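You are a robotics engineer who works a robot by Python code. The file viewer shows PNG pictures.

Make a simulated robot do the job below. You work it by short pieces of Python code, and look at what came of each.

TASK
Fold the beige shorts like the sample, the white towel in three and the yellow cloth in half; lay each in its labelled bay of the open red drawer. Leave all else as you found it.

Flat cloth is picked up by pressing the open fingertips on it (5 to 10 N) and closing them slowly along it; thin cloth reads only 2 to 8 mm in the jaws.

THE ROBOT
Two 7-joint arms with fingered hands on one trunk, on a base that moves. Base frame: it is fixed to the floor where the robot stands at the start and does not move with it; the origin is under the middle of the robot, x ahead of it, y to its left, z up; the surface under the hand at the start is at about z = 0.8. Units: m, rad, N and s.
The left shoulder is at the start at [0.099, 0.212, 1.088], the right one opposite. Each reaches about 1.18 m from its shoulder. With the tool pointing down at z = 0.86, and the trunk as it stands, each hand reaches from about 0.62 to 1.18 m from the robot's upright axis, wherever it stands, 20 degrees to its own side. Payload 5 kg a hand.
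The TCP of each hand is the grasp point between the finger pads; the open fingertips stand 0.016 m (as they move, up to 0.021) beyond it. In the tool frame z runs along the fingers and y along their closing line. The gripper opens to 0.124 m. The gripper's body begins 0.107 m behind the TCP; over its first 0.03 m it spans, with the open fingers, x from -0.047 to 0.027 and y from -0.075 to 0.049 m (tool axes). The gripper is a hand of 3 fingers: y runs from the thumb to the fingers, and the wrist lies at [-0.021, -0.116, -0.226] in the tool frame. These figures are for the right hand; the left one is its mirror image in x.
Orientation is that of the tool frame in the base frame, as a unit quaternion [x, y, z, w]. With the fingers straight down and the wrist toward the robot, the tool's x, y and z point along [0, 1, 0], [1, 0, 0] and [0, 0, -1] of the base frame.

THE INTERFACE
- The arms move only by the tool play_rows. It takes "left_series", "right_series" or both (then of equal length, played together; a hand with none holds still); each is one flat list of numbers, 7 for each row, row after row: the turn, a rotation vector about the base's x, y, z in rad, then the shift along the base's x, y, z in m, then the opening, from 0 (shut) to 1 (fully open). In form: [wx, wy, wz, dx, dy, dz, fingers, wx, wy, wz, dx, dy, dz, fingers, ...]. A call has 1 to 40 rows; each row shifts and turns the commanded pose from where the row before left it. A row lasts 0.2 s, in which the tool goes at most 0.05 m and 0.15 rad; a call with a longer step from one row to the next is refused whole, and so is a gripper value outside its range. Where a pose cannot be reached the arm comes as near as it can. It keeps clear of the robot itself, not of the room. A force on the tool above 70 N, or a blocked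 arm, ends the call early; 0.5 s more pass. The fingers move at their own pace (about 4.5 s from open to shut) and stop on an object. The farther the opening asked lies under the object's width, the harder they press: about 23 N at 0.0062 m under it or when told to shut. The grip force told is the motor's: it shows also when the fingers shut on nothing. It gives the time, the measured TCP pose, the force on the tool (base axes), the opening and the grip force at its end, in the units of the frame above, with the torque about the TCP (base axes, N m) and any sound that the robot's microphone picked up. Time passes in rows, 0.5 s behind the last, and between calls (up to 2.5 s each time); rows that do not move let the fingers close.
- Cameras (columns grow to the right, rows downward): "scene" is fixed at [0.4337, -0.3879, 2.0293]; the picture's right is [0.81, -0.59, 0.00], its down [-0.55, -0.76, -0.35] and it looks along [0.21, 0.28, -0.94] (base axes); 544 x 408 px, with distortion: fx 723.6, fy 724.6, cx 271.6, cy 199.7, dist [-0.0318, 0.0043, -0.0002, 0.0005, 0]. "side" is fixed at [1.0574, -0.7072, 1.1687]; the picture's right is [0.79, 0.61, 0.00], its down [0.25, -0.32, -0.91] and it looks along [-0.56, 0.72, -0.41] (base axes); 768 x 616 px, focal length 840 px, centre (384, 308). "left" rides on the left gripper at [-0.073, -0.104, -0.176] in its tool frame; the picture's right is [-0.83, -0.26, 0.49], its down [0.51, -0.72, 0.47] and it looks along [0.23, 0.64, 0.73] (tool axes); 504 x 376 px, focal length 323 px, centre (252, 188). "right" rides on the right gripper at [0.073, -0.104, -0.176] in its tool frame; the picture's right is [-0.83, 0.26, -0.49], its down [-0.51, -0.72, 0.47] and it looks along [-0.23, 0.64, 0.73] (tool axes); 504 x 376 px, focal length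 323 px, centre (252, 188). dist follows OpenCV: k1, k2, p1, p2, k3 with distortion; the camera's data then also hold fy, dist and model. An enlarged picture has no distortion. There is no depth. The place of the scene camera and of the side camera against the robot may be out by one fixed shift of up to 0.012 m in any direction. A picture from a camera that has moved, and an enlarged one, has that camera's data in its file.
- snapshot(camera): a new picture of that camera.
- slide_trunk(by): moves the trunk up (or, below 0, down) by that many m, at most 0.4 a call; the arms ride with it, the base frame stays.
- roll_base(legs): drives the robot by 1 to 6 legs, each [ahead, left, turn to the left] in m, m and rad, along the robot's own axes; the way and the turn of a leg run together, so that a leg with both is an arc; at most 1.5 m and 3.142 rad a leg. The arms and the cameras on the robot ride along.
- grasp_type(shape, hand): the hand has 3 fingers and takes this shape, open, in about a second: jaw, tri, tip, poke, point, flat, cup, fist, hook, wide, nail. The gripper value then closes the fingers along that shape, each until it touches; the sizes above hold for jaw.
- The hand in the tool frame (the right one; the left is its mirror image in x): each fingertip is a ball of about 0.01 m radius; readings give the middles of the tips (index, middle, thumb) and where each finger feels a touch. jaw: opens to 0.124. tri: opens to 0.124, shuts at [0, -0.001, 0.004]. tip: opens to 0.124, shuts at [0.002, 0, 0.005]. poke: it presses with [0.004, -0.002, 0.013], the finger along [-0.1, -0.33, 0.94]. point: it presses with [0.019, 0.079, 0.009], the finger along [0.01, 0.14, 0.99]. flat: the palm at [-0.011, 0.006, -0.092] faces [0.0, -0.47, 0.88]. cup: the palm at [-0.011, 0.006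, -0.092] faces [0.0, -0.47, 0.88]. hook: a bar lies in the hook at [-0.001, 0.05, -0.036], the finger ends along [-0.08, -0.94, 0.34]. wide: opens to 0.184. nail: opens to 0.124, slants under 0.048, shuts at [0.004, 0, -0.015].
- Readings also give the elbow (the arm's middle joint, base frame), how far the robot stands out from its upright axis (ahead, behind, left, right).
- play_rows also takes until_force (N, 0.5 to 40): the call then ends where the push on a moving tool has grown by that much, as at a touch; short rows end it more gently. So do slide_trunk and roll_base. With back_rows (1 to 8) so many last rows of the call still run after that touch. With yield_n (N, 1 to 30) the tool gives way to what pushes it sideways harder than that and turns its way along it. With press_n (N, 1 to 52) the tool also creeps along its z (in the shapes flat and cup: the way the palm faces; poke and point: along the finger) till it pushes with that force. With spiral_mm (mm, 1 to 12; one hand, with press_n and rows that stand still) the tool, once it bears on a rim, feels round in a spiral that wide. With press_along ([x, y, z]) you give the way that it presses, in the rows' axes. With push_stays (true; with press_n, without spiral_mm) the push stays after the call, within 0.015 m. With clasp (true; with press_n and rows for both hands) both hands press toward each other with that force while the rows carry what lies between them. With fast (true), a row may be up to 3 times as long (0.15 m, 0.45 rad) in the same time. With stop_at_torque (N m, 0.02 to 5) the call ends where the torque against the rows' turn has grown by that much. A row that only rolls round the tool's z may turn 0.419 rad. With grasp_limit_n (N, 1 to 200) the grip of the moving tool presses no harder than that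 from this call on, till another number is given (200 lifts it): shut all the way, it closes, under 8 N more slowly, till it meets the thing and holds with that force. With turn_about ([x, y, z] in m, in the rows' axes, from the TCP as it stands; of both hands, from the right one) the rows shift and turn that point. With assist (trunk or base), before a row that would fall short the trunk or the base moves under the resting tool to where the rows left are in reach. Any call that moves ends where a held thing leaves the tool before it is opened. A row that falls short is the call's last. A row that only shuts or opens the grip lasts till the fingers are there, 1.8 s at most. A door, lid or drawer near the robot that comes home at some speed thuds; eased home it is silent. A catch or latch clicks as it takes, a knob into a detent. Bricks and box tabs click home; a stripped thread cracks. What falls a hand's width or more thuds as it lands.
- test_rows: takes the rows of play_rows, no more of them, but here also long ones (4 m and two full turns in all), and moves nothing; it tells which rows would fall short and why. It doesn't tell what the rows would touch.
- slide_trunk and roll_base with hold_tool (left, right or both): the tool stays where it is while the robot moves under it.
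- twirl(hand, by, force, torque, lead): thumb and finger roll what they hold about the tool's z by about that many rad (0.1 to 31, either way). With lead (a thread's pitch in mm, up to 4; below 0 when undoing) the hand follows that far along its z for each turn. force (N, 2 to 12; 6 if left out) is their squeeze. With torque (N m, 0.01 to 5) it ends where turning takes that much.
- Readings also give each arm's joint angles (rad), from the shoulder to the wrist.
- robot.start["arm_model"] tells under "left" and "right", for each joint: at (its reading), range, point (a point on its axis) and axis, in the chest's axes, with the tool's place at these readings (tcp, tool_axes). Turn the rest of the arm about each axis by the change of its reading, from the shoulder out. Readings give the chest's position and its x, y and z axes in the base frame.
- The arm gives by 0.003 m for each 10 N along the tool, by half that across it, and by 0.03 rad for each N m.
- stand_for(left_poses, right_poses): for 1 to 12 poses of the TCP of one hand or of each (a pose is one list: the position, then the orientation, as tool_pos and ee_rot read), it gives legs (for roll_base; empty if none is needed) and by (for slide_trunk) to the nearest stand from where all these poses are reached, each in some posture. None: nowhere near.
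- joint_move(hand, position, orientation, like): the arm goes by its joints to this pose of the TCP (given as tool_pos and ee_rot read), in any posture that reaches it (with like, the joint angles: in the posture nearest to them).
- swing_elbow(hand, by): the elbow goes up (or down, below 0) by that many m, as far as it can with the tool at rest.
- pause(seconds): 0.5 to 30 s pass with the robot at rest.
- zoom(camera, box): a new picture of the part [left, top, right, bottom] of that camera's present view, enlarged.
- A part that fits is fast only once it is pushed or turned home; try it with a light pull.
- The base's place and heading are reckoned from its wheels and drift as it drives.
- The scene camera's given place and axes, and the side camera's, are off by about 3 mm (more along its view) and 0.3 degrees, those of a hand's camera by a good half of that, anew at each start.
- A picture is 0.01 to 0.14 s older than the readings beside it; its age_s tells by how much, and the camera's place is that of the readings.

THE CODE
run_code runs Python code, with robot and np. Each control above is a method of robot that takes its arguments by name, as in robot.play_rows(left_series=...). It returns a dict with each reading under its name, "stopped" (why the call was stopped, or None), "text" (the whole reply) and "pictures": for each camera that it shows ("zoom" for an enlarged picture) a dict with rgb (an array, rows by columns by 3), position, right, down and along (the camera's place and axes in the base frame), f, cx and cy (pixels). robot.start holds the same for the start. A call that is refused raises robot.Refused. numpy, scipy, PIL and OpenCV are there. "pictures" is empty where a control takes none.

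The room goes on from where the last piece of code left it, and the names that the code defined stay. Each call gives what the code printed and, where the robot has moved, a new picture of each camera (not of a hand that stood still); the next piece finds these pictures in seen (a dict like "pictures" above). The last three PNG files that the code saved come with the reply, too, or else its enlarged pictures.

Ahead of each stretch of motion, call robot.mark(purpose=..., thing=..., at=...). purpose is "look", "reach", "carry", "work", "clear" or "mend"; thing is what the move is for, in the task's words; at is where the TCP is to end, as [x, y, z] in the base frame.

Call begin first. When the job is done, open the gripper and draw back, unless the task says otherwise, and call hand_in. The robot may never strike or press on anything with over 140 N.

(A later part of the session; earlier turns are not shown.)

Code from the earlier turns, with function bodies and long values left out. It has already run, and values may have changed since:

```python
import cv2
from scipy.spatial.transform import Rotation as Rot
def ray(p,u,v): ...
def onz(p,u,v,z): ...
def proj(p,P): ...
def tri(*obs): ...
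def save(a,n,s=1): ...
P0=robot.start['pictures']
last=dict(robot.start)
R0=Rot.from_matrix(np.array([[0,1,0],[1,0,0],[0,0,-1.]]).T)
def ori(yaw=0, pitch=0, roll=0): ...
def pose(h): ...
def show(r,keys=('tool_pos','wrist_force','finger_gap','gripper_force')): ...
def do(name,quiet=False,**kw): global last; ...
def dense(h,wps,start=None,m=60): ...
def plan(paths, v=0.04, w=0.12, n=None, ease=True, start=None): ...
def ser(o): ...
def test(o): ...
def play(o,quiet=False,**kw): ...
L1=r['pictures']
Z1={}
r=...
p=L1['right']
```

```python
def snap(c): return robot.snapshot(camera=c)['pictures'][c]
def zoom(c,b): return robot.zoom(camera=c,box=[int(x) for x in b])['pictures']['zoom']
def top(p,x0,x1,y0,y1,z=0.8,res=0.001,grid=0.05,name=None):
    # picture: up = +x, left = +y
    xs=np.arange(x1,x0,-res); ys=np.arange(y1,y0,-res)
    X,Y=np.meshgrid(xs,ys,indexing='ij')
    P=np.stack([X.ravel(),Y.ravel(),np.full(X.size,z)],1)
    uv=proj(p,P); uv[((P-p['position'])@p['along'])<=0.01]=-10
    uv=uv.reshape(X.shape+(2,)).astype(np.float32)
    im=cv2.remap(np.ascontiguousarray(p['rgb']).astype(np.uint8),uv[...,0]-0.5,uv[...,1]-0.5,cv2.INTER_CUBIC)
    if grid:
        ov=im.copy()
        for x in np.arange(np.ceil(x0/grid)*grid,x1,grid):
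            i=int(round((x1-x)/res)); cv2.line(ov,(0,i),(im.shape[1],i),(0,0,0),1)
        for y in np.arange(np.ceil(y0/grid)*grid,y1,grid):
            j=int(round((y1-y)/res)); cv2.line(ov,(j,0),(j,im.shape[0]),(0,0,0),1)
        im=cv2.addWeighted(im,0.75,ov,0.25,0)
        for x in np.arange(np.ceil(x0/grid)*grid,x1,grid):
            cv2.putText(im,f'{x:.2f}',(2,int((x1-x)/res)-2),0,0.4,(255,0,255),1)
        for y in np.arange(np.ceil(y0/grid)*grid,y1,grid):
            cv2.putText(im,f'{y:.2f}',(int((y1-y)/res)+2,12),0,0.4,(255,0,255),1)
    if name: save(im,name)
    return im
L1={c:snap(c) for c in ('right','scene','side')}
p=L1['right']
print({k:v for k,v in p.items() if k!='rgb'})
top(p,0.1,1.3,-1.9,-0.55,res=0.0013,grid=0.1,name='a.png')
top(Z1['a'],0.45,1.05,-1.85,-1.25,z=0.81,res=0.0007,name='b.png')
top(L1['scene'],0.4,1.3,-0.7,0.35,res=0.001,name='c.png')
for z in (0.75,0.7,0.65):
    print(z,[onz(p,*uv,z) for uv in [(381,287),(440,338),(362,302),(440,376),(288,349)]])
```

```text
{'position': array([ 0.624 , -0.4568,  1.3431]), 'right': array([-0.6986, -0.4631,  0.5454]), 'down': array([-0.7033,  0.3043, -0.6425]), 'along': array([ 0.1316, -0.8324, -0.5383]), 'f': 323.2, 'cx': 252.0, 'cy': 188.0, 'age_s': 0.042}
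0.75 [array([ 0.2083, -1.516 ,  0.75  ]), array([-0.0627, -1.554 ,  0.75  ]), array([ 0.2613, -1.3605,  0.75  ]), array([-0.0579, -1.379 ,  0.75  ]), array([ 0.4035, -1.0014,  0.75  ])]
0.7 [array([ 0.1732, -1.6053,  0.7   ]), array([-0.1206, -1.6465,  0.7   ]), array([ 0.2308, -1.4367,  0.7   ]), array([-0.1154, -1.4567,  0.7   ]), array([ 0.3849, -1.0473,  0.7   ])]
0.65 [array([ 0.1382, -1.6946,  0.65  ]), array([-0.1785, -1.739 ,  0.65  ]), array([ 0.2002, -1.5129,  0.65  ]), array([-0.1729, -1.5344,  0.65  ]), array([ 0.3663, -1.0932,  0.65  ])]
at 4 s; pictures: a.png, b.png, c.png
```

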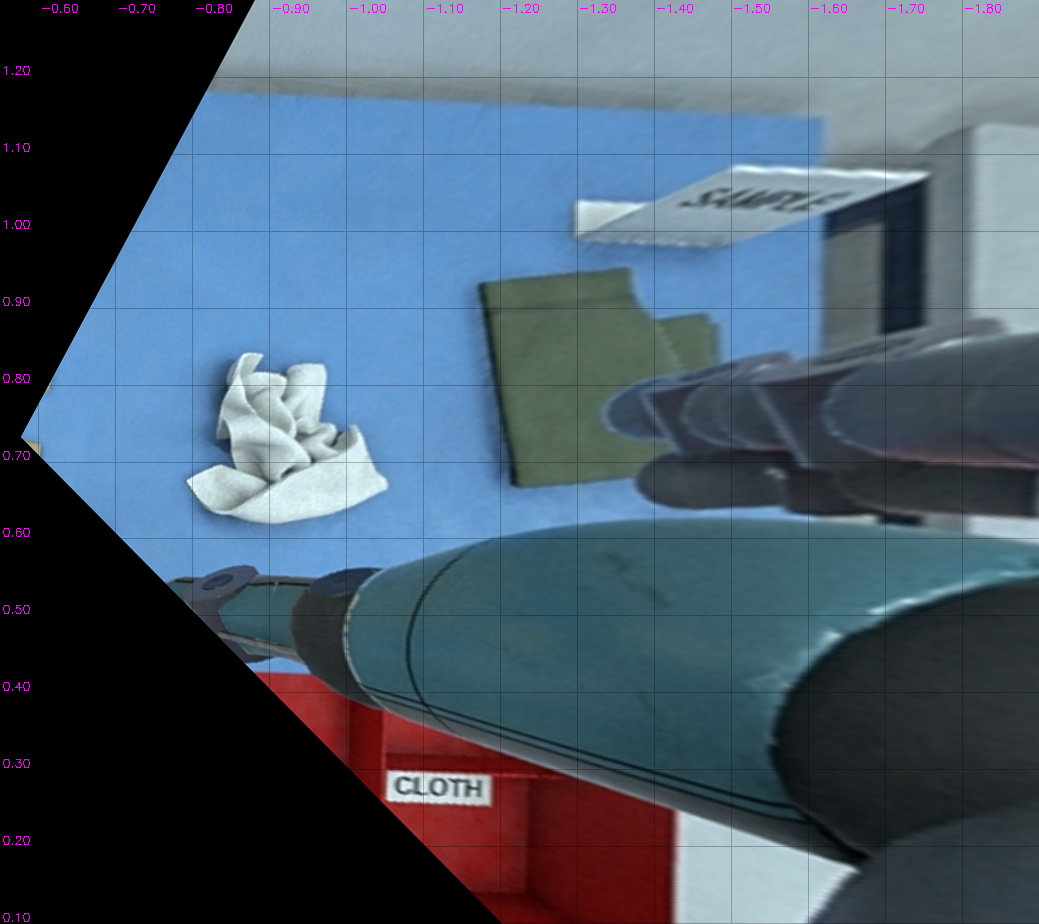

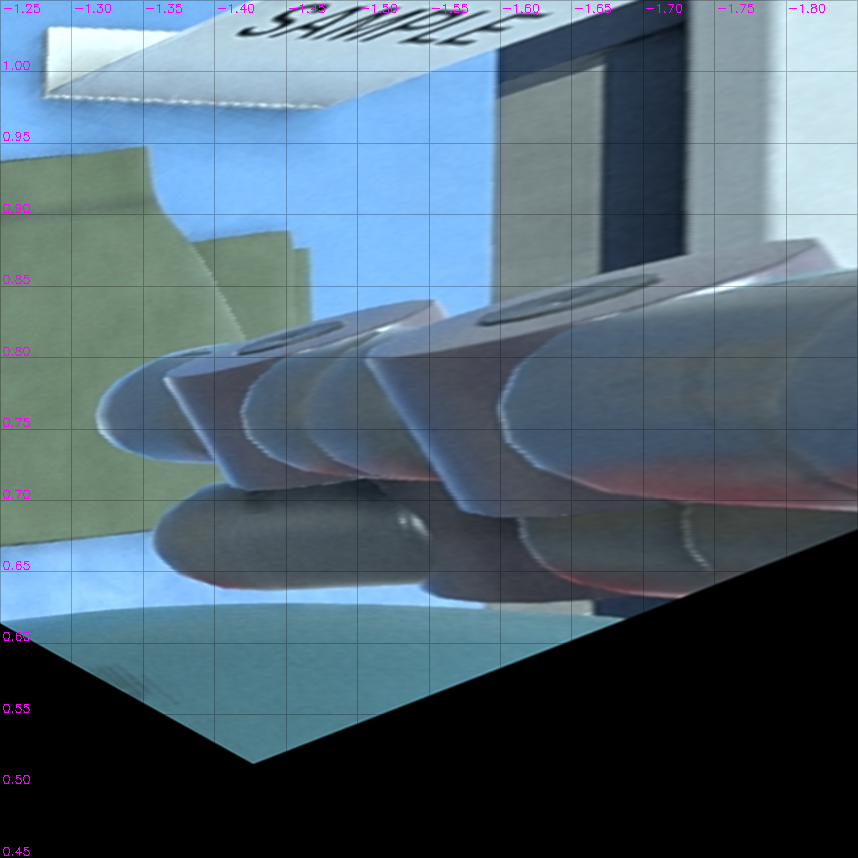

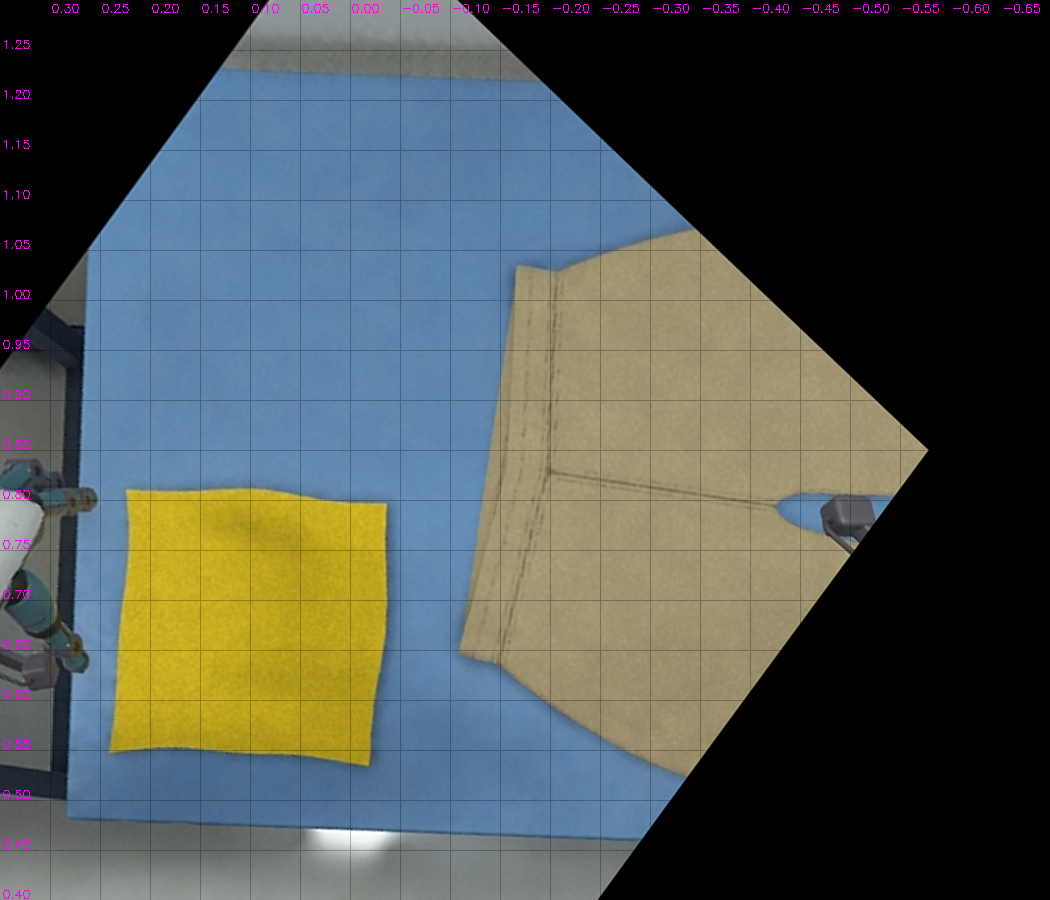

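```python
CAM={'right':dict(pos=np.array([0.073,-0.104,-0.176]),right=np.array([-0.83,0.26,-0.49]),down=np.array([-0.51,-0.72,0.47]),along=np.array([-0.23,0.64,0.73]))}
pp,RR=pose('right'); p=L1['right']
CAM['right']=dict(pos=RR.inv().apply(p['position']-pp),**{k:RR.inv().apply(p[k]) for k in ('right','down','along')})
CAM['left']={k:v*np.array([-1,1,1]) for k,v in CAM['right'].items()}; CAM['left']['right']=-CAM['left']['right']
print(CAM)
def vcam(h,pos,R):
    c=CAM[h]; return dict(position=np.array(pos)+R.apply(c['pos']),right=R.apply(c['right']),down=R.apply(c['down']),along=R.apply(c['along']),f=323.2,cx=252.,cy=188.)
pts=[[0.43,-0.75,0.72],[0.43,-1.55,0.72],[-0.1,-1.55,0.72],[-0.1,-0.75,0.72],[0.8,-1.3,0.8]]
for p_,a in [([0.15,-0.75,1.25],(-120,5)),([0.1,-0.8,1.25],(-125,0)),([0.2,-0.8,1.25],(-115,0)),([0.05,-0.8,1.25],(-110,5)),([0.0,-0.85,1.25],(-110,0))]:
    print(p_,a,proj(vcam('right',p_,ori(*a)),pts).round().tolist())
    o=plan({'right':[(p_,ori(*a))]}); test(o)
```

```text
{'right': {'pos': array([ 0.0735, -0.104 , -0.1768]), 'right': array([-0.8296,  0.262 , -0.493 ]), 'down': array([-0.5076, -0.7216,  0.4708]), 'along': array([-0.2323,  0.6408,  0.7317])}, 'left': {'pos': array([-0.0735, -0.104 , -0.1768]), 'right': array([-0.8296, -0.262 ,  0.493 ]), 'down': array([ 0.5076, -0.7216,  0.4708]), 'along': array([0.2323, 0.6408, 0.7317])}}
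[0.15, -0.75, 1.25] (-120, 5) [[-140.0, 421.0], [-21.0, 39.0], [180.0, 94.0], [223.0, 349.0], [-423.0, 4.0]]
right hand would fall short: row 1, 2, 3, 4, 5, 6, 7, 8, 9, 10, 11, 12, 13, 14 (row 1: joint 1, 6 at its end (1 is at the shoulder); short by 0.011 m and 0.035 rad; another posture of the arm reaches the last pose; with assist the robot looks for a place from which the rows are in reach)
right fingertips at the last pose, as now bent (base frame): [[0.123, -0.815, 1.252], [0.101, -0.804, 1.251], [0.187, -0.687, 1.241]]
[0.1, -0.8, 1.25] (-125, 0) [[-172.0, 463.0], [-80.0, 21.0], [159.0, 70.0], [214.0, 346.0], [-615.0, 16.0]]
right hand would fall short: row 1, 2, 3, 4, 5, 6, 7, 8, 9, 10, 11, 12, 13, 14, 15, 16 (row 1: joint 1, 6 at its end (1 is at the shoulder); short by 0.011 m and 0.017 rad; another posture of the arm reaches the last pose; with assist the robot looks for a place from which the rows are in reach)
right fingertips at the last pose, as now bent (base frame): [[0.067, -0.863, 1.246], [0.046, -0.85, 1.245], [0.142, -0.741, 1.248]]
[0.2, -0.8, 1.25] (-115, 0) [[-62.0, 398.0], [46.0, 39.0], [227.0, 98.0], [254.0, 361.0], [-267.0, 12.0]]
right hand would fall short: row 1, 2, 3, 4, 5, 6, 7, 8, 9, 10, 11, 12, 13 (row 1: joint 1, 6 at its end (1 is at the shoulder); short by 0.011 m and 0.035 rad; another posture of the arm reaches the last pose; with assist the robot looks for a place from which the rows are in reach)
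right fingertips at the last pose, as now bent (base frame): [[0.178, -0.868, 1.246], [0.155, -0.858, 1.245], [0.231, -0.734, 1.248]]
[0.05, -0.8, 1.25] (-110, 5) [[-270.0, 430.0], [-3.0, 43.0], [191.0, 115.0], [178.0, 403.0], [-384.0, -25.0]]
right hand would fall short: row 1, 2, 3, 4, 5, 6, 7, 8, 9, 10, 11, 12, 13, 14, 15, 16, 17 (row 1: joint 1, 6 at its end (1 is at the shoulder); short by 0.011 m and 0.017 rad; another posture of the arm reaches the last pose; with assist the robot looks for a place from which the rows are in reach)
right fingertips at the last pose, as now bent (base frame): [[0.035, -0.87, 1.251], [0.011, -0.862, 1.25], [0.075, -0.733, 1.241]]
[0.0, -0.85, 1.25] (-110, 0) [[-313.0, 440.0], [-22.0, 22.0], [188.0, 99.0], [159.0, 408.0], [-453.0, -46.0]]
right hand would fall short: row 1, 2, 3, 4, 5, 6, 7, 8, 9, 10, 11, 12, 13, 14, 15, 16 (row 1: joint 1, 6 at its end (1 is at the shoulder); short by 0.009 m and 0.017 rad; another posture of the arm reaches the last pose; with assist the robot looks for a place from which the rows are in reach)
right fingertips at the last pose, as now bent (base frame): [[-0.016, -0.919, 1.246], [-0.039, -0.912, 1.245], [0.025, -0.782, 1.248]]
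at 4 s; pictures: scene, side
```

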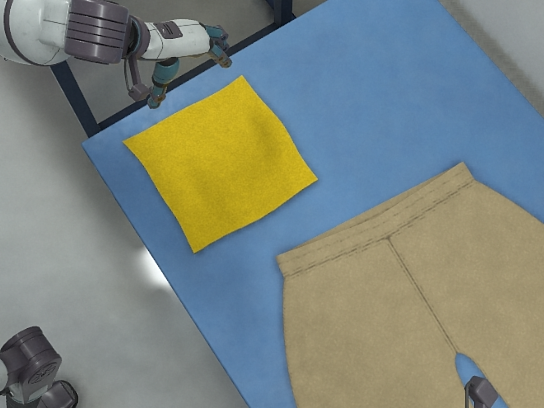

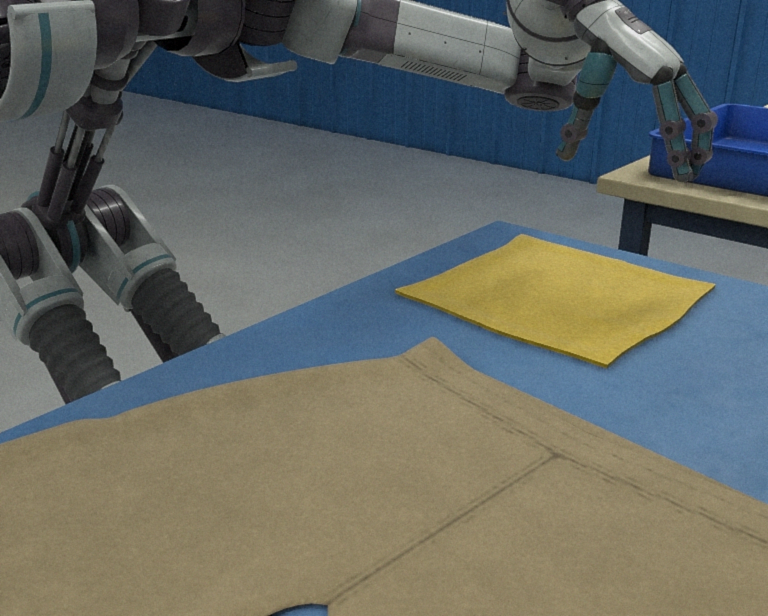

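```python
AM=robot.start['arm_model']
def chest(): return np.array(last['chest position'],float), np.array(last['chest axes'],float).T
def rotm(a,t):
    K=np.array([[0,-a[2],a[1]],[a[2],0,-a[0]],[-a[1],a[0],0]]); return np.eye(3)+np.sin(t)*K+(1-np.cos(t))*K@K
_A={h:dict(ax=[np.array(a)/np.linalg.norm(a) for a in AM[h]['axis']],pt=np.array(AM[h]['point']),at=np.array(AM[h]['at']),lo=np.array(AM[h]['range'])[:,0],hi=np.array(AM[h]['range'])[:,1],tcp=np.array(AM[h]['tcp']),T=np.array(AM[h]['tool_axes']).T) for h in AM}
def fk(h,q,ch=None):
    A=_A[h]; cp,cR=ch if ch is not None else chest()
    R=cR.copy(); t=cp.copy(); axs=[];pts=[]
    for i in range(7):
        axs.append(R@A['ax'][i]); pts.append(R@A['pt'][i]+t)
        Ri=rotm(A['ax'][i],q[i]-A['at'][i]); t=t+R@(A['pt'][i]-Ri@A['pt'][i]); R=R@Ri
    return R@A['tcp']+t, R@A['T'], np.array(axs), np.array(pts)
def ik(h,pos,R,q0,ch=None,it=40,center=0.0):
    A=_A[h]; q=np.array(q0,float); Rm=R.as_matrix()
    for k in range(it):
        p,T,ax,pt=fk(h,q,ch)
        e=np.r_[np.array(pos)-p,0.3*Rot.from_matrix(Rm@T.T).as_rotvec()]
        if np.linalg.norm(e)<2e-4 and (center==0 or k>6): break
        J=np.r_[np.cross(ax,p-pt).T,0.3*ax.T]
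        free=np.ones(7,bool)
        for _ in range(3):
            Jf=J*free; Ji=Jf.T@np.linalg.inv(Jf@Jf.T+1e-4*np.eye(6)); dq=Ji@e
            if center:
                z=(2*q-A['hi']-A['lo'])/(A['hi']-A['lo']); dq+=(np.diag(free*1.)-Ji@Jf)@(-center*z**7*free)
            bad=((q>=A['hi']-1e-6)&(dq>0))|((q<=A['lo']+1e-6)&(dq<0))
            if not (bad&free).any(): break
            free&=~bad
        dq*=min(1,0.4/max(np.abs(dq).max(),1e-9)); q=np.clip(q+dq,A['lo'],A['hi'])
    p,T,ax,pt=fk(h,q,ch)
    e=np.linalg.norm(np.r_[np.array(pos)-p,0.3*Rot.from_matrix(Rm@T.T).as_rotvec()])
    return q,e,float(np.minimum(q-A['lo'],A['hi']-q).min()),pt
print(fk('right',last['right_joint angles'])[0],last['right_tool_pos'])
occ=np.array([(504,128),(440,120),(370,90),(335,92),(318,110),(280,135),(253,170),(260,187),(280,200),(290,205),(270,250),(260,280),(215,325),(195,376),(504,376)],np.int32)
MASK=np.ones((376,504),np.uint8); cv2.fillPoly(MASK,[occ],0)
def visfrac(h,pos,R,pts):
    c=vcam(h,pos,R); uv=proj(c,pts); 
    if h=='left': uv[:,0]=504-uv[:,0]
    ok=(uv[:,0]>=0)&(uv[:,0]<503)&(uv[:,1]>=0)&(uv[:,1]<375)&((np.array(pts)-c['position'])@c['along']>0)
    v=np.zeros(len(uv),bool); v[ok]=MASK[uv[ok,1].astype(int),uv[ok,0].astype(int)]>0
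    return v.mean()
gp=np.array([[x,y,0.7] for x in np.linspace(-0.15,0.45,7) for y in np.linspace(-1.5,-0.65,9)])
rng=np.random.default_rng(0); res=[]
q0=np.array(last['right_joint angles'])
for i in range(12000):
    p_=rng.uniform([-0.1,-1.0,1.0],[0.7,-0.4,1.4]); a=rng.uniform([-150,-10,-40],[-30,45,40])
    f=visfrac('right',p_,ori(*a),gp)
    if f>0.78:
        q,e,m,_=ik('right',p_,ori(*a),q0,center=0.2)
        if e<0.002 and m>0.1: res.append((f,np.linalg.norm(p_-pose('right')[0])+0.3*(ori(*a)*pose('right')[1].inv()).magnitude(),p_,a,q))
res.sort(key=lambda r:-r[0]+0.3*r[1])
for r_ in res[:12]: print(round(r_[0],2),round(r_[1],2),r_[2].round(2),r_[3].round(),r_[4].round(2))
```

```text
[ 0.6196 -0.6201  1.2002] [0.6193, -0.6208, 1.1997]
0.9 0.52 [ 0.38 -0.6   1.06] [-91.  13. -32.] [ 0.71  2.4  -0.25  2.22 -1.53  1.86 -1.27]
0.89 0.55 [ 0.36 -0.49  1.1 ] [-103.    8.  -20.] [ 0.81  2.45 -0.06  2.31 -1.18  1.91 -0.97]
0.87 0.51 [ 0.37 -0.71  1.21] [-87.  -4. -35.] [ 0.89  2.41 -0.31  1.78 -1.47  1.88 -2.02]
0.87 0.53 [ 0.39 -0.63  1.09] [-100.    6.  -33.] [ 0.72  2.42 -0.28  2.04 -1.38  1.88 -1.4 ]
0.94 0.78 [ 0.41 -0.4   1.13] [-149.   -8.   30.] [ 0.68  2.36  0.37  2.4  -0.99  1.89  0.49]
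0.83 0.41 [ 0.41 -0.66  1.21] [-78.  -4. -30.] [ 0.92  2.35 -0.17  1.88 -1.48  1.88 -1.96]
0.83 0.42 [ 0.45 -0.67  1.13] [-88.   9. -33.] [ 0.65  2.38 -0.17  1.92 -1.56  1.86 -1.61]
0.86 0.53 [ 0.35 -0.48  1.14] [-67.  -4. -37.] [ 0.9   2.42  0.02  2.33 -1.27  1.89 -1.72]
0.86 0.57 [ 0.25 -0.66  1.21] [-76.   0. -33.] [ 1.36  2.46 -0.44  2.15 -1.58  1.9  -2.1 ]
0.86 0.59 [ 0.24 -0.7   1.31] [-64.  -9. -27.] [ 1.4   2.43 -0.36  1.84 -1.49  1.89 -2.52]
0.84 0.54 [ 0.36 -0.77  1.22] [-93.  -7. -28.] [ 0.94  2.35 -0.37  1.62 -1.47  1.87 -2.03]
0.81 0.44 [ 0.45 -0.57  1.14] [-114.   15.   -2.] [ 0.72  2.43 -0.04  2.11 -1.4   1.9  -0.82]
at 4 s; pictures: none, as the robot has not moved
```

```python
def t2(o):
    r=robot.test_rows(**ser(o)); return ' | '.join(l for l in r['text'].split('\n') if 'fingertips' not in l)
for p_,a in [([0.41,-0.66,1.2],(-78,-4,-30)),([0.38,-0.6,1.06],(-91,13,-32)),([0.45,-0.67,1.13],(-88,9,-33)),([0.37,-0.71,1.15],(-87,0,-35)),([0.4,-0.7,1.1],(-85,10,-35)),([0.35,-0.7,1.08],(-85,15,-30))]:
    o=plan({'right':[(p_,ori(*a))]}); print(p_,a,round(visfrac('right',p_,ori(*a),gp),2),len(o['right']),t2(o))
```

```text
[0.41, -0.66, 1.2] (-78, -4, -30) 0.83 8 right hand would fall short: row 1, 2, 3, 4, 5, 6, 7, 8 (row 1: joint 1, 6 at its end (1 is at the shoulder); short by 0.012 m and 0.035 rad; another posture of the arm reaches the last pose; with assist the robot looks for a place from which the rows are in reach)
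[0.38, -0.6, 1.06] (-91, 13, -32) 0.89 9 right hand would fall short: row 1, 2, 3, 4, 5, 6, 7, 8, 9 (row 1: joint 1, 6 at its end (1 is at the shoulder); short by 0.014 m and 0.052 rad; another posture of the arm reaches the last pose; with assist the robot looks for a place from which the rows are in reach)
[0.45, -0.67, 1.13] (-88, 9, -33) 0.83 8 right hand would fall short: row 1, 2, 3, 4, 5, 6, 7, 8 (row 1: joint 1, 6 at its end (1 is at the shoulder); short by 0.011 m and 0.052 rad; another posture of the arm reaches the last pose; with assist the robot looks for a place from which the rows are in reach)
[0.37, -0.71, 1.15] (-87, 0, -35) 0.84 9 right hand would fall short: row 1, 2, 3, 4, 5, 6, 7, 8, 9 (row 1: joint 1, 6 at its end (1 is at the shoulder); short by 0.013 m and 0.035 rad; another posture of the arm reaches the last pose; with assist the robot looks for a place from which the rows are in reach)
[0.4, -0.7, 1.1] (-85, 10, -35) 0.78 8 right hand would fall short: row 1, 2, 3, 4, 5, 6, 7, 8 (row 1: joint 1, 6 at its end (1 is at the shoulder); short by 0.014 m and 0.052 rad; another posture of the arm reaches the last pose; with assist the robot looks for a place from which the rows are in reach)
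[0.35, -0.7, 1.08] (-85, 15, -30) 0.75 10 right hand would fall short: row 1, 2, 3, 4, 5, 6, 7, 8, 9, 10 (row 1: joint 1, 6 at its end (1 is at the shoulder); short by 0.01 m and 0.035 rad; another posture of the arm reaches the last pose; with assist the robot looks for a place from which the rows are in reach)
at 4 s; pictures: scene, side
```

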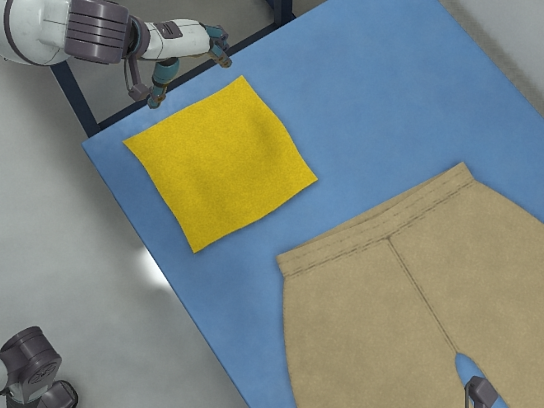

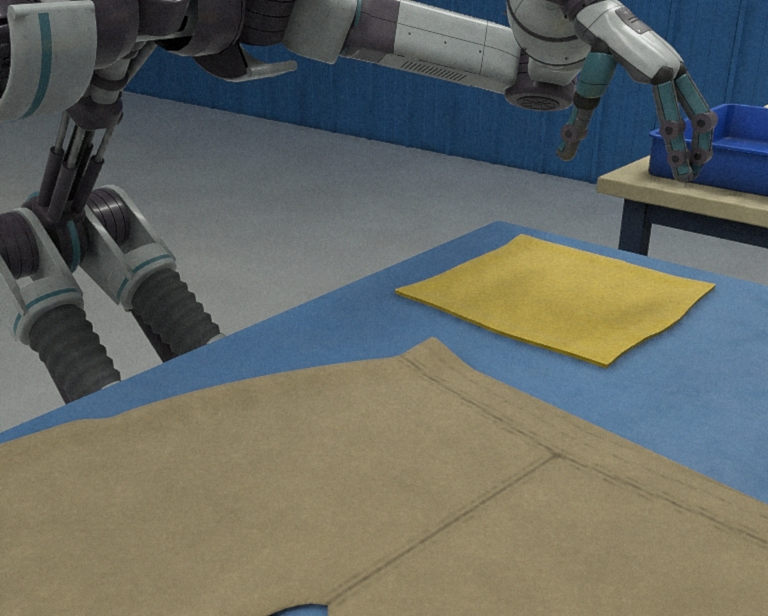

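```python
res=[]
A=_A['right']
for i in range(60000):
    q=q0+rng.uniform([-0.9,-0.4,-0.6,-0.7,-0.6,-0.9,-1.0],[0.0,0.9,0.9,0.5,1.2,-0.05,1.5])
    if (q<A['lo']+0.05).any() or (q>A['hi']-0.05).any(): continue
    p_,T,_,pt=fk('right',q)
    if p_[2]<1.02: continue
    R=Rot.from_matrix(T); f=visfrac('right',p_,R,gp)
    if f>0.75: res.append((f,np.linalg.norm(p_-pose('right')[0])+0.3*(R*pose('right')[1].inv()).magnitude(),p_,R,q))
res.sort(key=lambda r:-r[0]+0.4*r[1]); print(len(res))
def ypr(R):
    e=(R*R0.inv()).as_euler('ZYX',degrees=True); return np.array([e[0],-e[1],e[2]])
for r_ in res[:10]:
    print(round(r_[0],2),round(r_[1],2),r_[2].round(2),ypr(r_[3]).round(),r_[4].round(2),t2(plan({'right':[(r_[2],r_[3])]}))[:130])
```

```text
0
at 4 s; pictures: none, as the robot has not moved
```

```python
res=[]
for i in range(150000):
    q=rng.uniform([0.6,0.9,-2.2,0.8,-2.8,0.8,-2.9],[2.9,2.4,0.0,2.4,-0.8,1.95,0])
    p_,T,_,pt=fk('right',q)
    if p_[2]<1.0 or T[2,2]>-0.3: continue
    R=Rot.from_matrix(T); f=visfrac('right',p_,R,gp)
    if f>0.72: res.append((f,np.linalg.norm(q-q0),p_,R,q))
res.sort(key=lambda r:-r[0]+0.25*r[1]); print(len(res))
for r_ in res[:12]:
    print(round(r_[0],2),round(r_[1],2),r_[2].round(2),ypr(r_[3]).round(),r_[4].round(2))
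```

```text
36
0.78 2.17 [ 0.29 -0.79  1.07] [-67. -16. -46.] [ 1.28  2.17 -0.71  1.93 -1.84  1.81 -2.45]
0.83 2.37 [ 0.29 -0.74  1.07] [-68.  -8. -51.] [ 1.09  2.31 -0.64  2.13 -1.81  1.76 -2.2 ]
0.84 2.52 [ 0.32 -0.69  1.12] [-61. -20. -50.] [ 1.09  2.28 -0.45  2.07 -1.63  1.86 -2.44]
0.79 2.4 [ 0.34 -0.77  1.01] [-64. -19. -59.] [ 0.99  2.07 -0.58  1.96 -1.93  1.86 -2.44]
0.73 2.23 [ 0.17 -0.91  1.23] [-116.  -23.   -4.] [ 1.46  2.28 -0.68  1.24 -1.47  1.93 -2.01]
0.73 2.29 [ 0.24 -0.61  1.26] [-53.  11. -33.] [ 1.64  2.39 -0.28  2.35 -1.69  1.9  -2.33]
0.83 2.68 [ 0.38 -0.69  1.08] [-53. -19. -62.] [ 0.87  2.15 -0.31  2.1  -1.85  1.91 -2.49]
0.76 2.46 [ 0.36 -0.7   1.05] [-93.  -0. -30.] [ 1.03  2.17 -0.46  2.01 -1.65  1.92 -1.61]
0.75 2.42 [ 0.35 -0.65  1.19] [-61.  -3. -32.] [ 1.26  2.21 -0.27  2.1  -1.66  1.94 -2.19]
0.75 2.44 [ 0.35 -0.7   1.2 ] [-106.   -8.   -7.] [ 1.27  2.28 -0.39  1.86 -1.42  1.93 -1.5 ]
0.76 2.54 [ 0.32 -0.68  1.23] [-43. -11. -48.] [ 1.28  2.36 -0.34  2.11 -1.69  1.77 -2.71]
0.76 2.59 [ 0.22 -0.85  1.39] [-74.  -5. -13.] [ 1.33  2.28 -0.22  1.3  -1.7   1.92 -2.68]
at 4 s; pictures: none, as the robot has not moved
```

```python
p_=[0.35,-0.62,1.14]; R=ori(-92,6,-30)
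q,e,m,pt=ik('right',p_,R,[0.8,2.4,-0.25,2.1,-1.5,1.86,-1.5],center=0.2)
print(q,e,m,visfrac('right',p_,R,gp))
for t in np.linspace(0,1,6):
    a=fk('right',q0+(q-q0)*t); print(a[0],a[3][3],a[3][5])
if e<0.002:
    robot.mark(purpose='look',thing='open red drawer and its labels',at=p_)
    r=do('joint_move',hand='right',position=p_,orientation=R.as_quat().tolist(),like=q.tolist())
    print(r['right_joint angles'],r['right_elbow'])
    L2=snap('right'); save(L2['rgb'],'a.png',2)
```

```text
[ 0.9274  2.4714 -0.3194  2.1336 -1.434   1.851  -1.5417] 3.5288846445427806e-05 0.09426602383682248 0.9206349206349206
[ 0.6196 -0.6201  1.2002] [ 0.1988 -0.6739  1.168 ] [ 0.5279 -0.4742  1.3873]
[ 0.5506 -0.6647  1.0668] [ 0.1196 -0.6907  1.1014] [ 0.4976 -0.5634  1.294 ]
[ 0.4449 -0.7019  1.0089] [ 0.0166 -0.6838  1.1111] [ 0.4328 -0.6241  1.2507]
[ 0.3519 -0.7155  1.0277] [-0.0579 -0.652   1.197 ] [ 0.3791 -0.6363  1.2679]
[ 0.3161 -0.6905  1.091 ] [-0.0611 -0.5958  1.3274] [ 0.3816 -0.5898  1.3152]
[ 0.35 -0.62  1.14] [ 0.0229 -0.5176  1.4501] [ 0.4489 -0.4867  1.3328]
t 10.8 stopped: None
  left tool_pos=[0.6885, 0.2056, 0.9341] wrist_force=[0.4, 0.1, 0.0] finger_gap=0.1237 gripper_force=0.0
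  right tool_pos=[0.3507, -0.6199, 1.1398] wrist_force=[-0.5, -0.2, -0.1] finger_gap=0.1239 gripper_force=0.1
[0.927, 2.464, -0.316, 2.133, -1.436, 1.861, -1.536] [0.0239, -0.52, 1.4479]
at 11 s; pictures: scene, right, side, a.png
```

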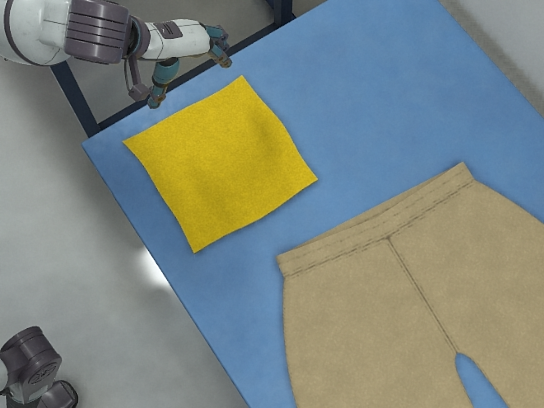

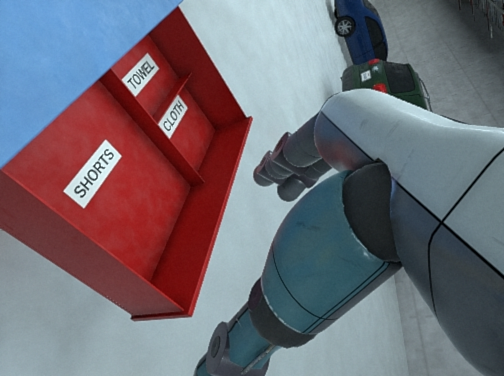

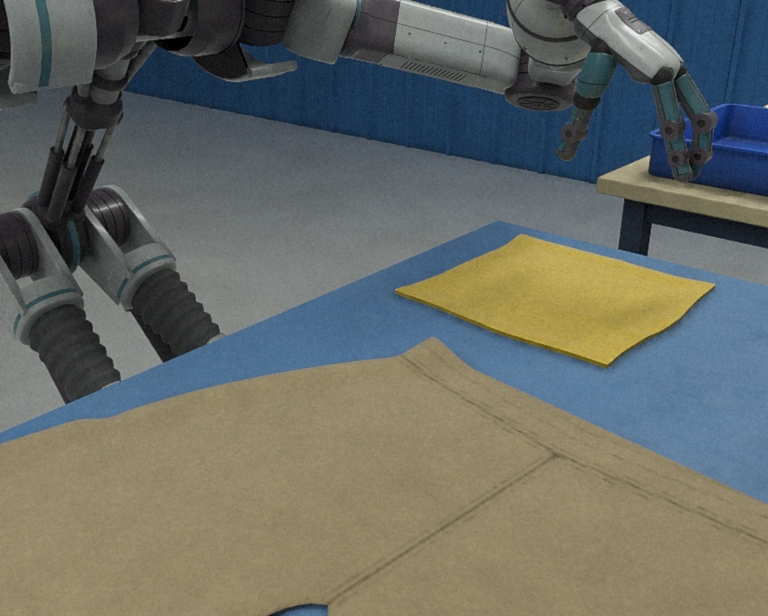

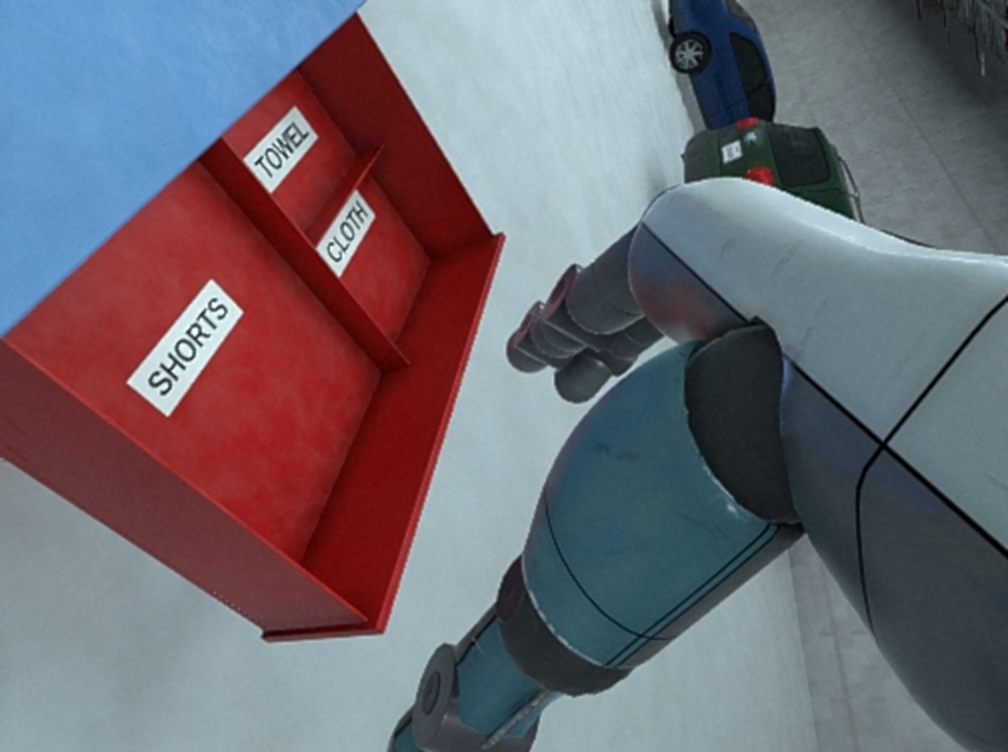

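```python
Z2={'a':zoom('right',[90,0,270,200]),'b':zoom('right',[0,130,230,330])}
for k in Z2: print(Z2[k]['rgb'].shape); save(Z2[k]['rgb'],k+'.png',2)
print(Z1['c']['rgb'].shape)
```

```text
(376, 504, 3)
(376, 504, 3)
(376, 504, 3)
at 11 s; pictures: a.png, b.png
```

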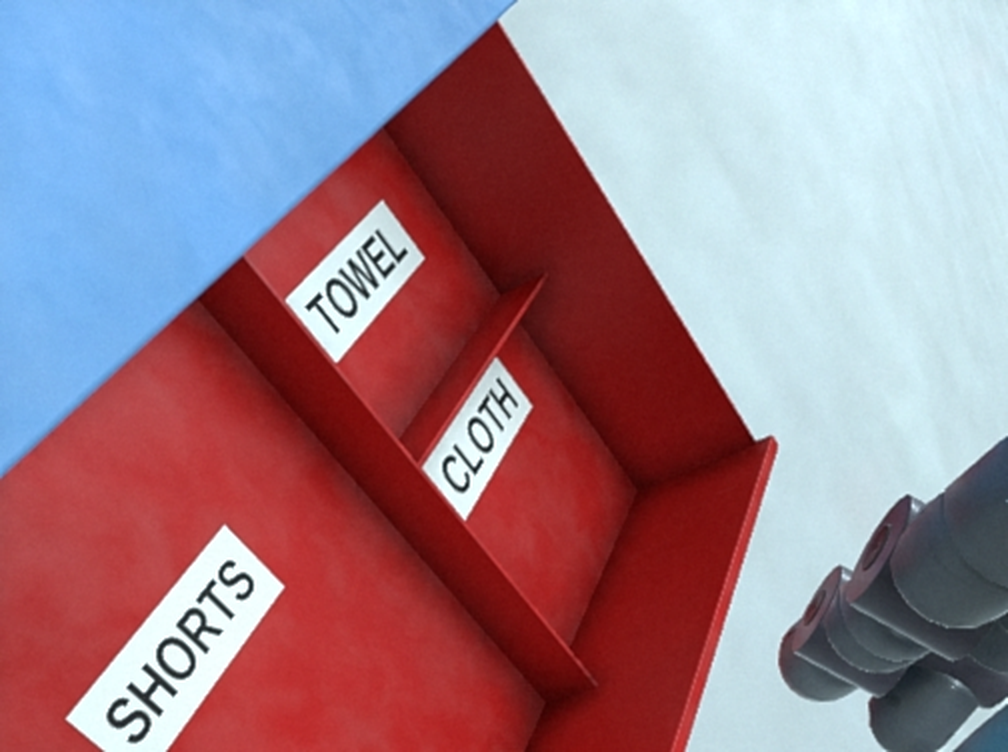

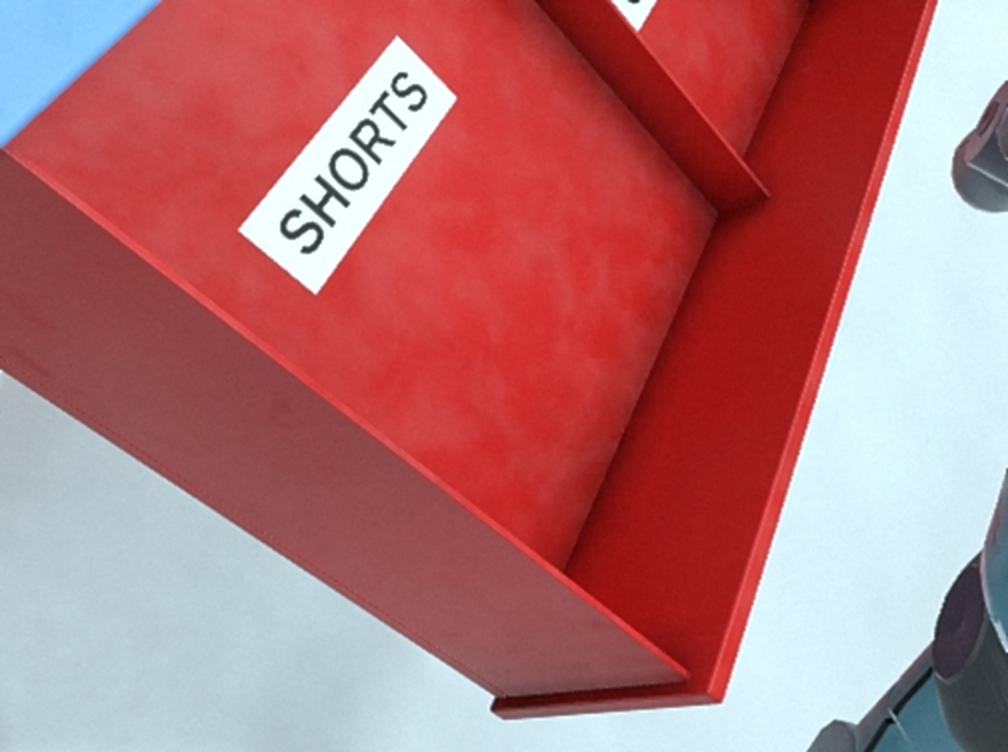

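```python
a,b,c=Z2['a'],Z2['b'],Z1['c']
def T2(p1,u1,p2,u2,s1=2,s2=2): 
    X,e=tri((p1,u1[0]/s1,u1[1]/s1),(p2,u2[0]/s2,u2[1]/s2)); return X,round(e[0],4)
print('label',T2(a,(533,406),c,(536,536)),T2(a,(465,520),c,(473,735)))
print('floor corner',T2(a,(636,491),c,(718,643)))
print('panel top outer',T2(a,(777,443),c,(934,559)),'inner',T2(a,(771,436),c,(918,545)))
print('wall top at panel',T2(a,(756,441),c,(893,561)))
print('junction',T2(a,(420,465),c,(404,668)))
```

```text
label (array([ 0.111 , -1.4669,  0.5896]), 0.0008) (array([ 0.1148, -1.2909,  0.5817]), 0.0011)
floor corner (array([-0.0711, -1.5723,  0.5607]), 0.0019)
panel top outer (array([-0.0606, -1.5415,  0.7538]), 0.0016) inner (array([-0.0637, -1.5662,  0.7399]), 0.001)
wall top at panel (array([-0.0348, -1.5148,  0.747 ]), 0.0004)
junction (array([ 0.2035, -1.227 ,  0.6374]), 0.0009)
at 11 s; pictures: none, as the robot has not moved
```

```python
def oz(p,u,z,s=2): return onz(p,u[0]/s,u[1]/s,z)
for z in (0.57,0.585):
    print('floor',z,[oz(a,u,z)[:2] for u in [(636,491),(385,128),(498,292),(198,297),(545,702),(400,438)]],oz(b,(565,572),z)[:2])
    print(' labels',[oz(a,u,z)[:2] for u in [(384,200),(425,258),(337,363),(226,524),(284,586),(533,406),(465,520)]],[oz(b,u,z)[:2] for u in [(238,231),(316,294)]])
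for z in (0.63,0.645,0.66): print('div',z,[oz(a,u,z)[:2] for u in [(545,274),(420,465),(596,684),(245,257)]])
for z in (0.72,0.735,0.75): print('rim',z,[oz(a,u,z)[:2] for u in [(756,441),(499,22),(777,443)]],[oz(b,u,z)[:2] for u in [(690,677),(5,150),(722,700)]])
for z in (0.56,0.575): print('bottom',z,[oz(b,u,z)[:2] for u in [(497,697),(0,368),(500,718)]])
print('table edge',oz(a,(518,0),0.8),oz(a,(0,476),0.8),oz(b,(0,148),0.8))
top(L2,-0.2,0.65,-1.7,-0.55,z=0.58,res=0.0012,name='a.png')
# shorts from all views
S0=snap('scene'); D0=snap('side')
i1=top(S0,0.4,1.2,-0.75,-0.05,grid=0);i2=top(P0['right'],0.4,1.2,-0.75,-0.05,z=0.802,name='b.png');i3=top(D0,0.4,1.2,-0.75,-0.05,z=0.802,name='c.png')
```

```text
floor 0.57 [array([-0.061, -1.555]), array([ 0.3616, -1.5726]), array([ 0.1914, -1.5649]), array([ 0.3783, -1.2395]), array([-0.048 , -1.2227]), array([ 0.1979, -1.3081])] [-0.0355 -0.8615]
 labels [array([ 0.3242, -1.5019]), array([ 0.2667, -1.4987]), array([ 0.2747, -1.3089]), array([ 0.2711, -1.1071]), array([ 0.2133, -1.1038]), array([ 0.1   , -1.4943]), array([ 0.1089, -1.3032])] [array([ 0.2797, -0.915 ]), array([ 0.2211, -0.9137])]
floor 0.585 [array([-0.0484, -1.5318]), array([ 0.3648, -1.5489]), array([ 0.1984, -1.5415]), array([ 0.3811, -1.2233]), array([-0.0357, -1.2069]), array([ 0.2048, -1.2904])] [-0.0235 -0.8537]
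 labels [array([ 0.3282, -1.4798]), array([ 0.272 , -1.4767]), array([ 0.2798, -1.2912]), array([ 0.2763, -1.0938]), array([ 0.2198, -1.0906]), array([ 0.109 , -1.4724]), array([ 0.1177, -1.2855])] [array([ 0.2847, -0.906 ]), array([ 0.2275, -0.9047])]
div 0.63 [array([ 0.1889, -1.5576]), array([ 0.2005, -1.2345]), array([-0.0453, -1.2232]), array([ 0.3855, -1.2365])]
div 0.645 [array([ 0.1967, -1.5321]), array([ 0.208 , -1.2168]), array([-0.0318, -1.2058]), array([ 0.3885, -1.2187])]
div 0.66 [array([ 0.2044, -1.5065]), array([ 0.2155, -1.1991]), array([-0.0184, -1.1884]), array([ 0.3914, -1.201 ])]
rim 0.72 [array([-0.0636, -1.5687]), array([ 0.3833, -1.579 ]), array([-0.0971, -1.6096])] [array([-0.0326, -0.7751]), array([ 0.4184, -0.7913]), array([-0.0655, -0.7747])]
rim 0.735 [array([-0.0473, -1.5385]), array([ 0.3868, -1.5485]), array([-0.0798, -1.5782])] [array([-0.0172, -0.7675]), array([ 0.4209, -0.7832]), array([-0.0492, -0.7672])]
rim 0.75 [array([-0.031 , -1.5082]), array([ 0.3903, -1.518 ]), array([-0.0626, -1.5468])] [array([-0.0018, -0.7599]), array([ 0.4234, -0.7752]), array([-0.0328, -0.7596])]
bottom 0.56 [array([-0.029 , -0.7702]), array([ 0.3279, -0.7845]), array([-0.0377, -0.7599])]
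bottom 0.575 [array([-0.0173, -0.7645]), array([ 0.3319, -0.7785]), array([-0.0258, -0.7544])]
table edge [ 0.4021 -1.4625  0.8   ] [ 0.4296 -0.8412  0.8   ] [ 0.4333 -0.7479  0.8   ]
at 11 s; pictures: a.png, b.png, c.png
```

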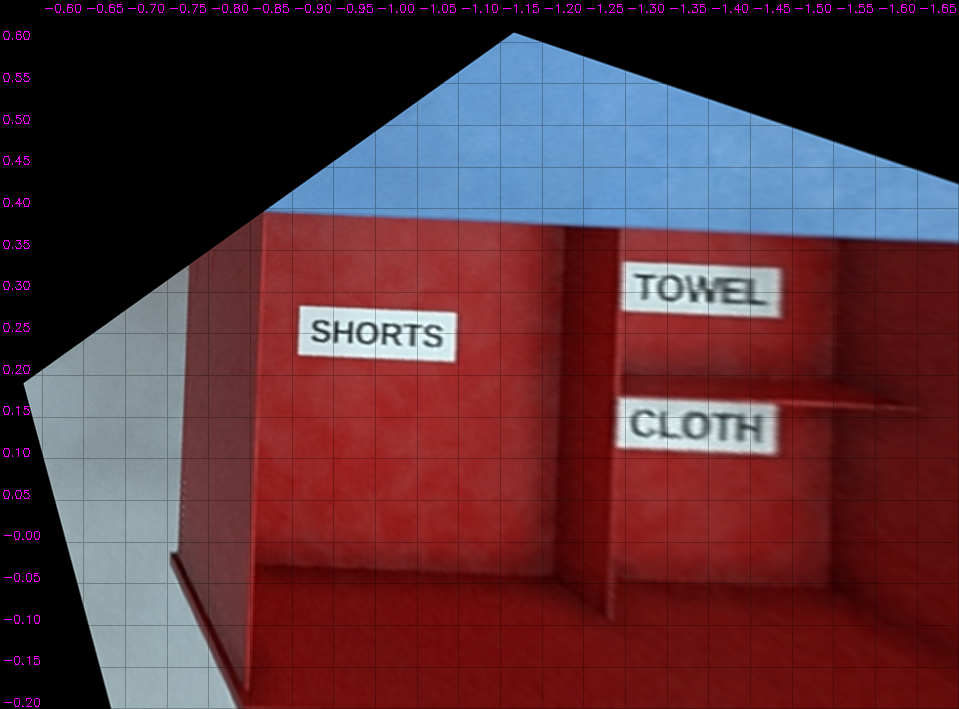

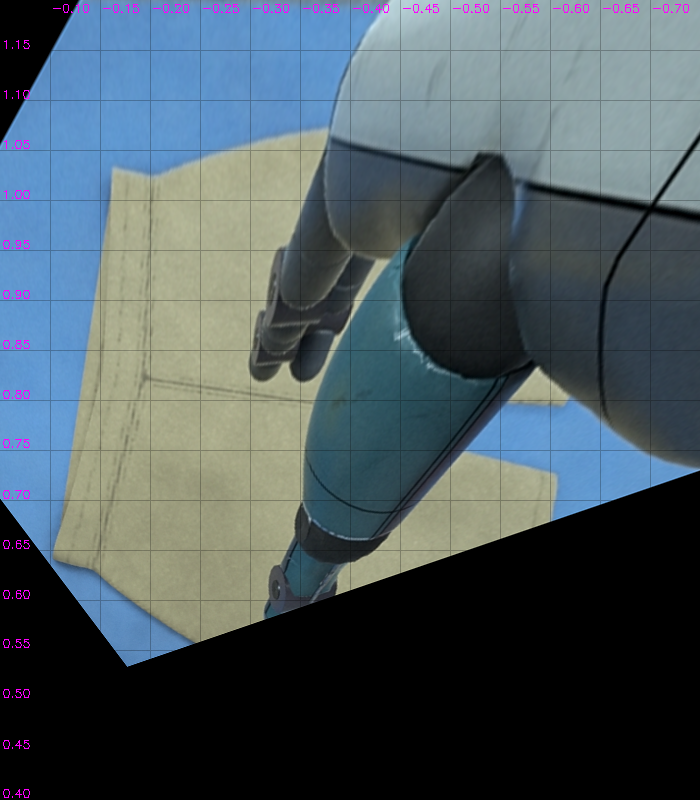

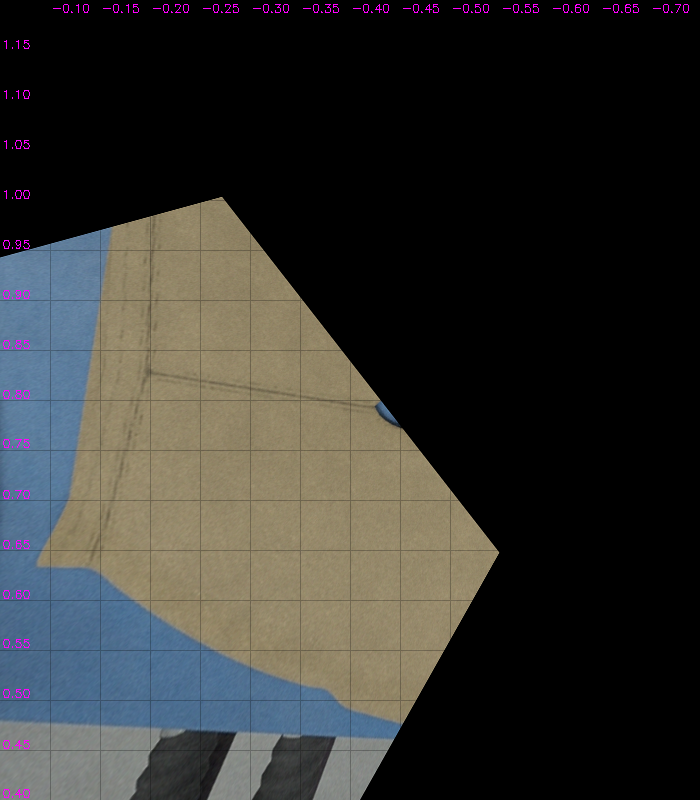

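```python
za=Z1['a']
im=top(za,0.6,1.0,-1.52,-1.12,z=0.806,res=0.0004,grid=0)
g=im.astype(float); g=np.clip((g-40)*2.0,0,255); save(g,'a.png')
for nm,u,z in [('TL',(240,368),0.803),('TLtop',(243,361),0.806),('waist out',(425,264),0.803),('concave',(478,307),0.806),('hem in',(535,330),0.805),('hem c1',(578,300),0.805),('hem c2',(602,310),0.802),('BL',(652,708),0.803),('BLtop',(655,700),0.812),('bottom',(755,600),0.806),('step',(320,425),0.806)]:
    print(nm,oz(za,u,z))
g=np.asarray(za['rgb']).astype(float)[110:376,100:400]; g=np.clip((g-20)*2.0,0,255); save(g,'b.png',3.5)
```

```text
TL [ 0.9293 -1.1672  0.803 ]
TLtop [ 0.9307 -1.169   0.806 ]
waist out [ 0.9518 -1.3641  0.803 ]
concave [ 0.9114 -1.367   0.806 ]
hem in [ 0.884  -1.3965  0.805 ]
hem c1 [ 0.8912 -1.4609  0.805 ]
hem c2 [ 0.8798 -1.4794  0.802 ]
BL [ 0.6696 -1.2147  0.803 ]
BLtop [ 0.6708 -1.2086  0.812 ]
bottom [ 0.6774 -1.3537  0.806 ]
step [ 0.8821 -1.1776  0.806 ]
at 11 s; pictures: a.png, b.png
```

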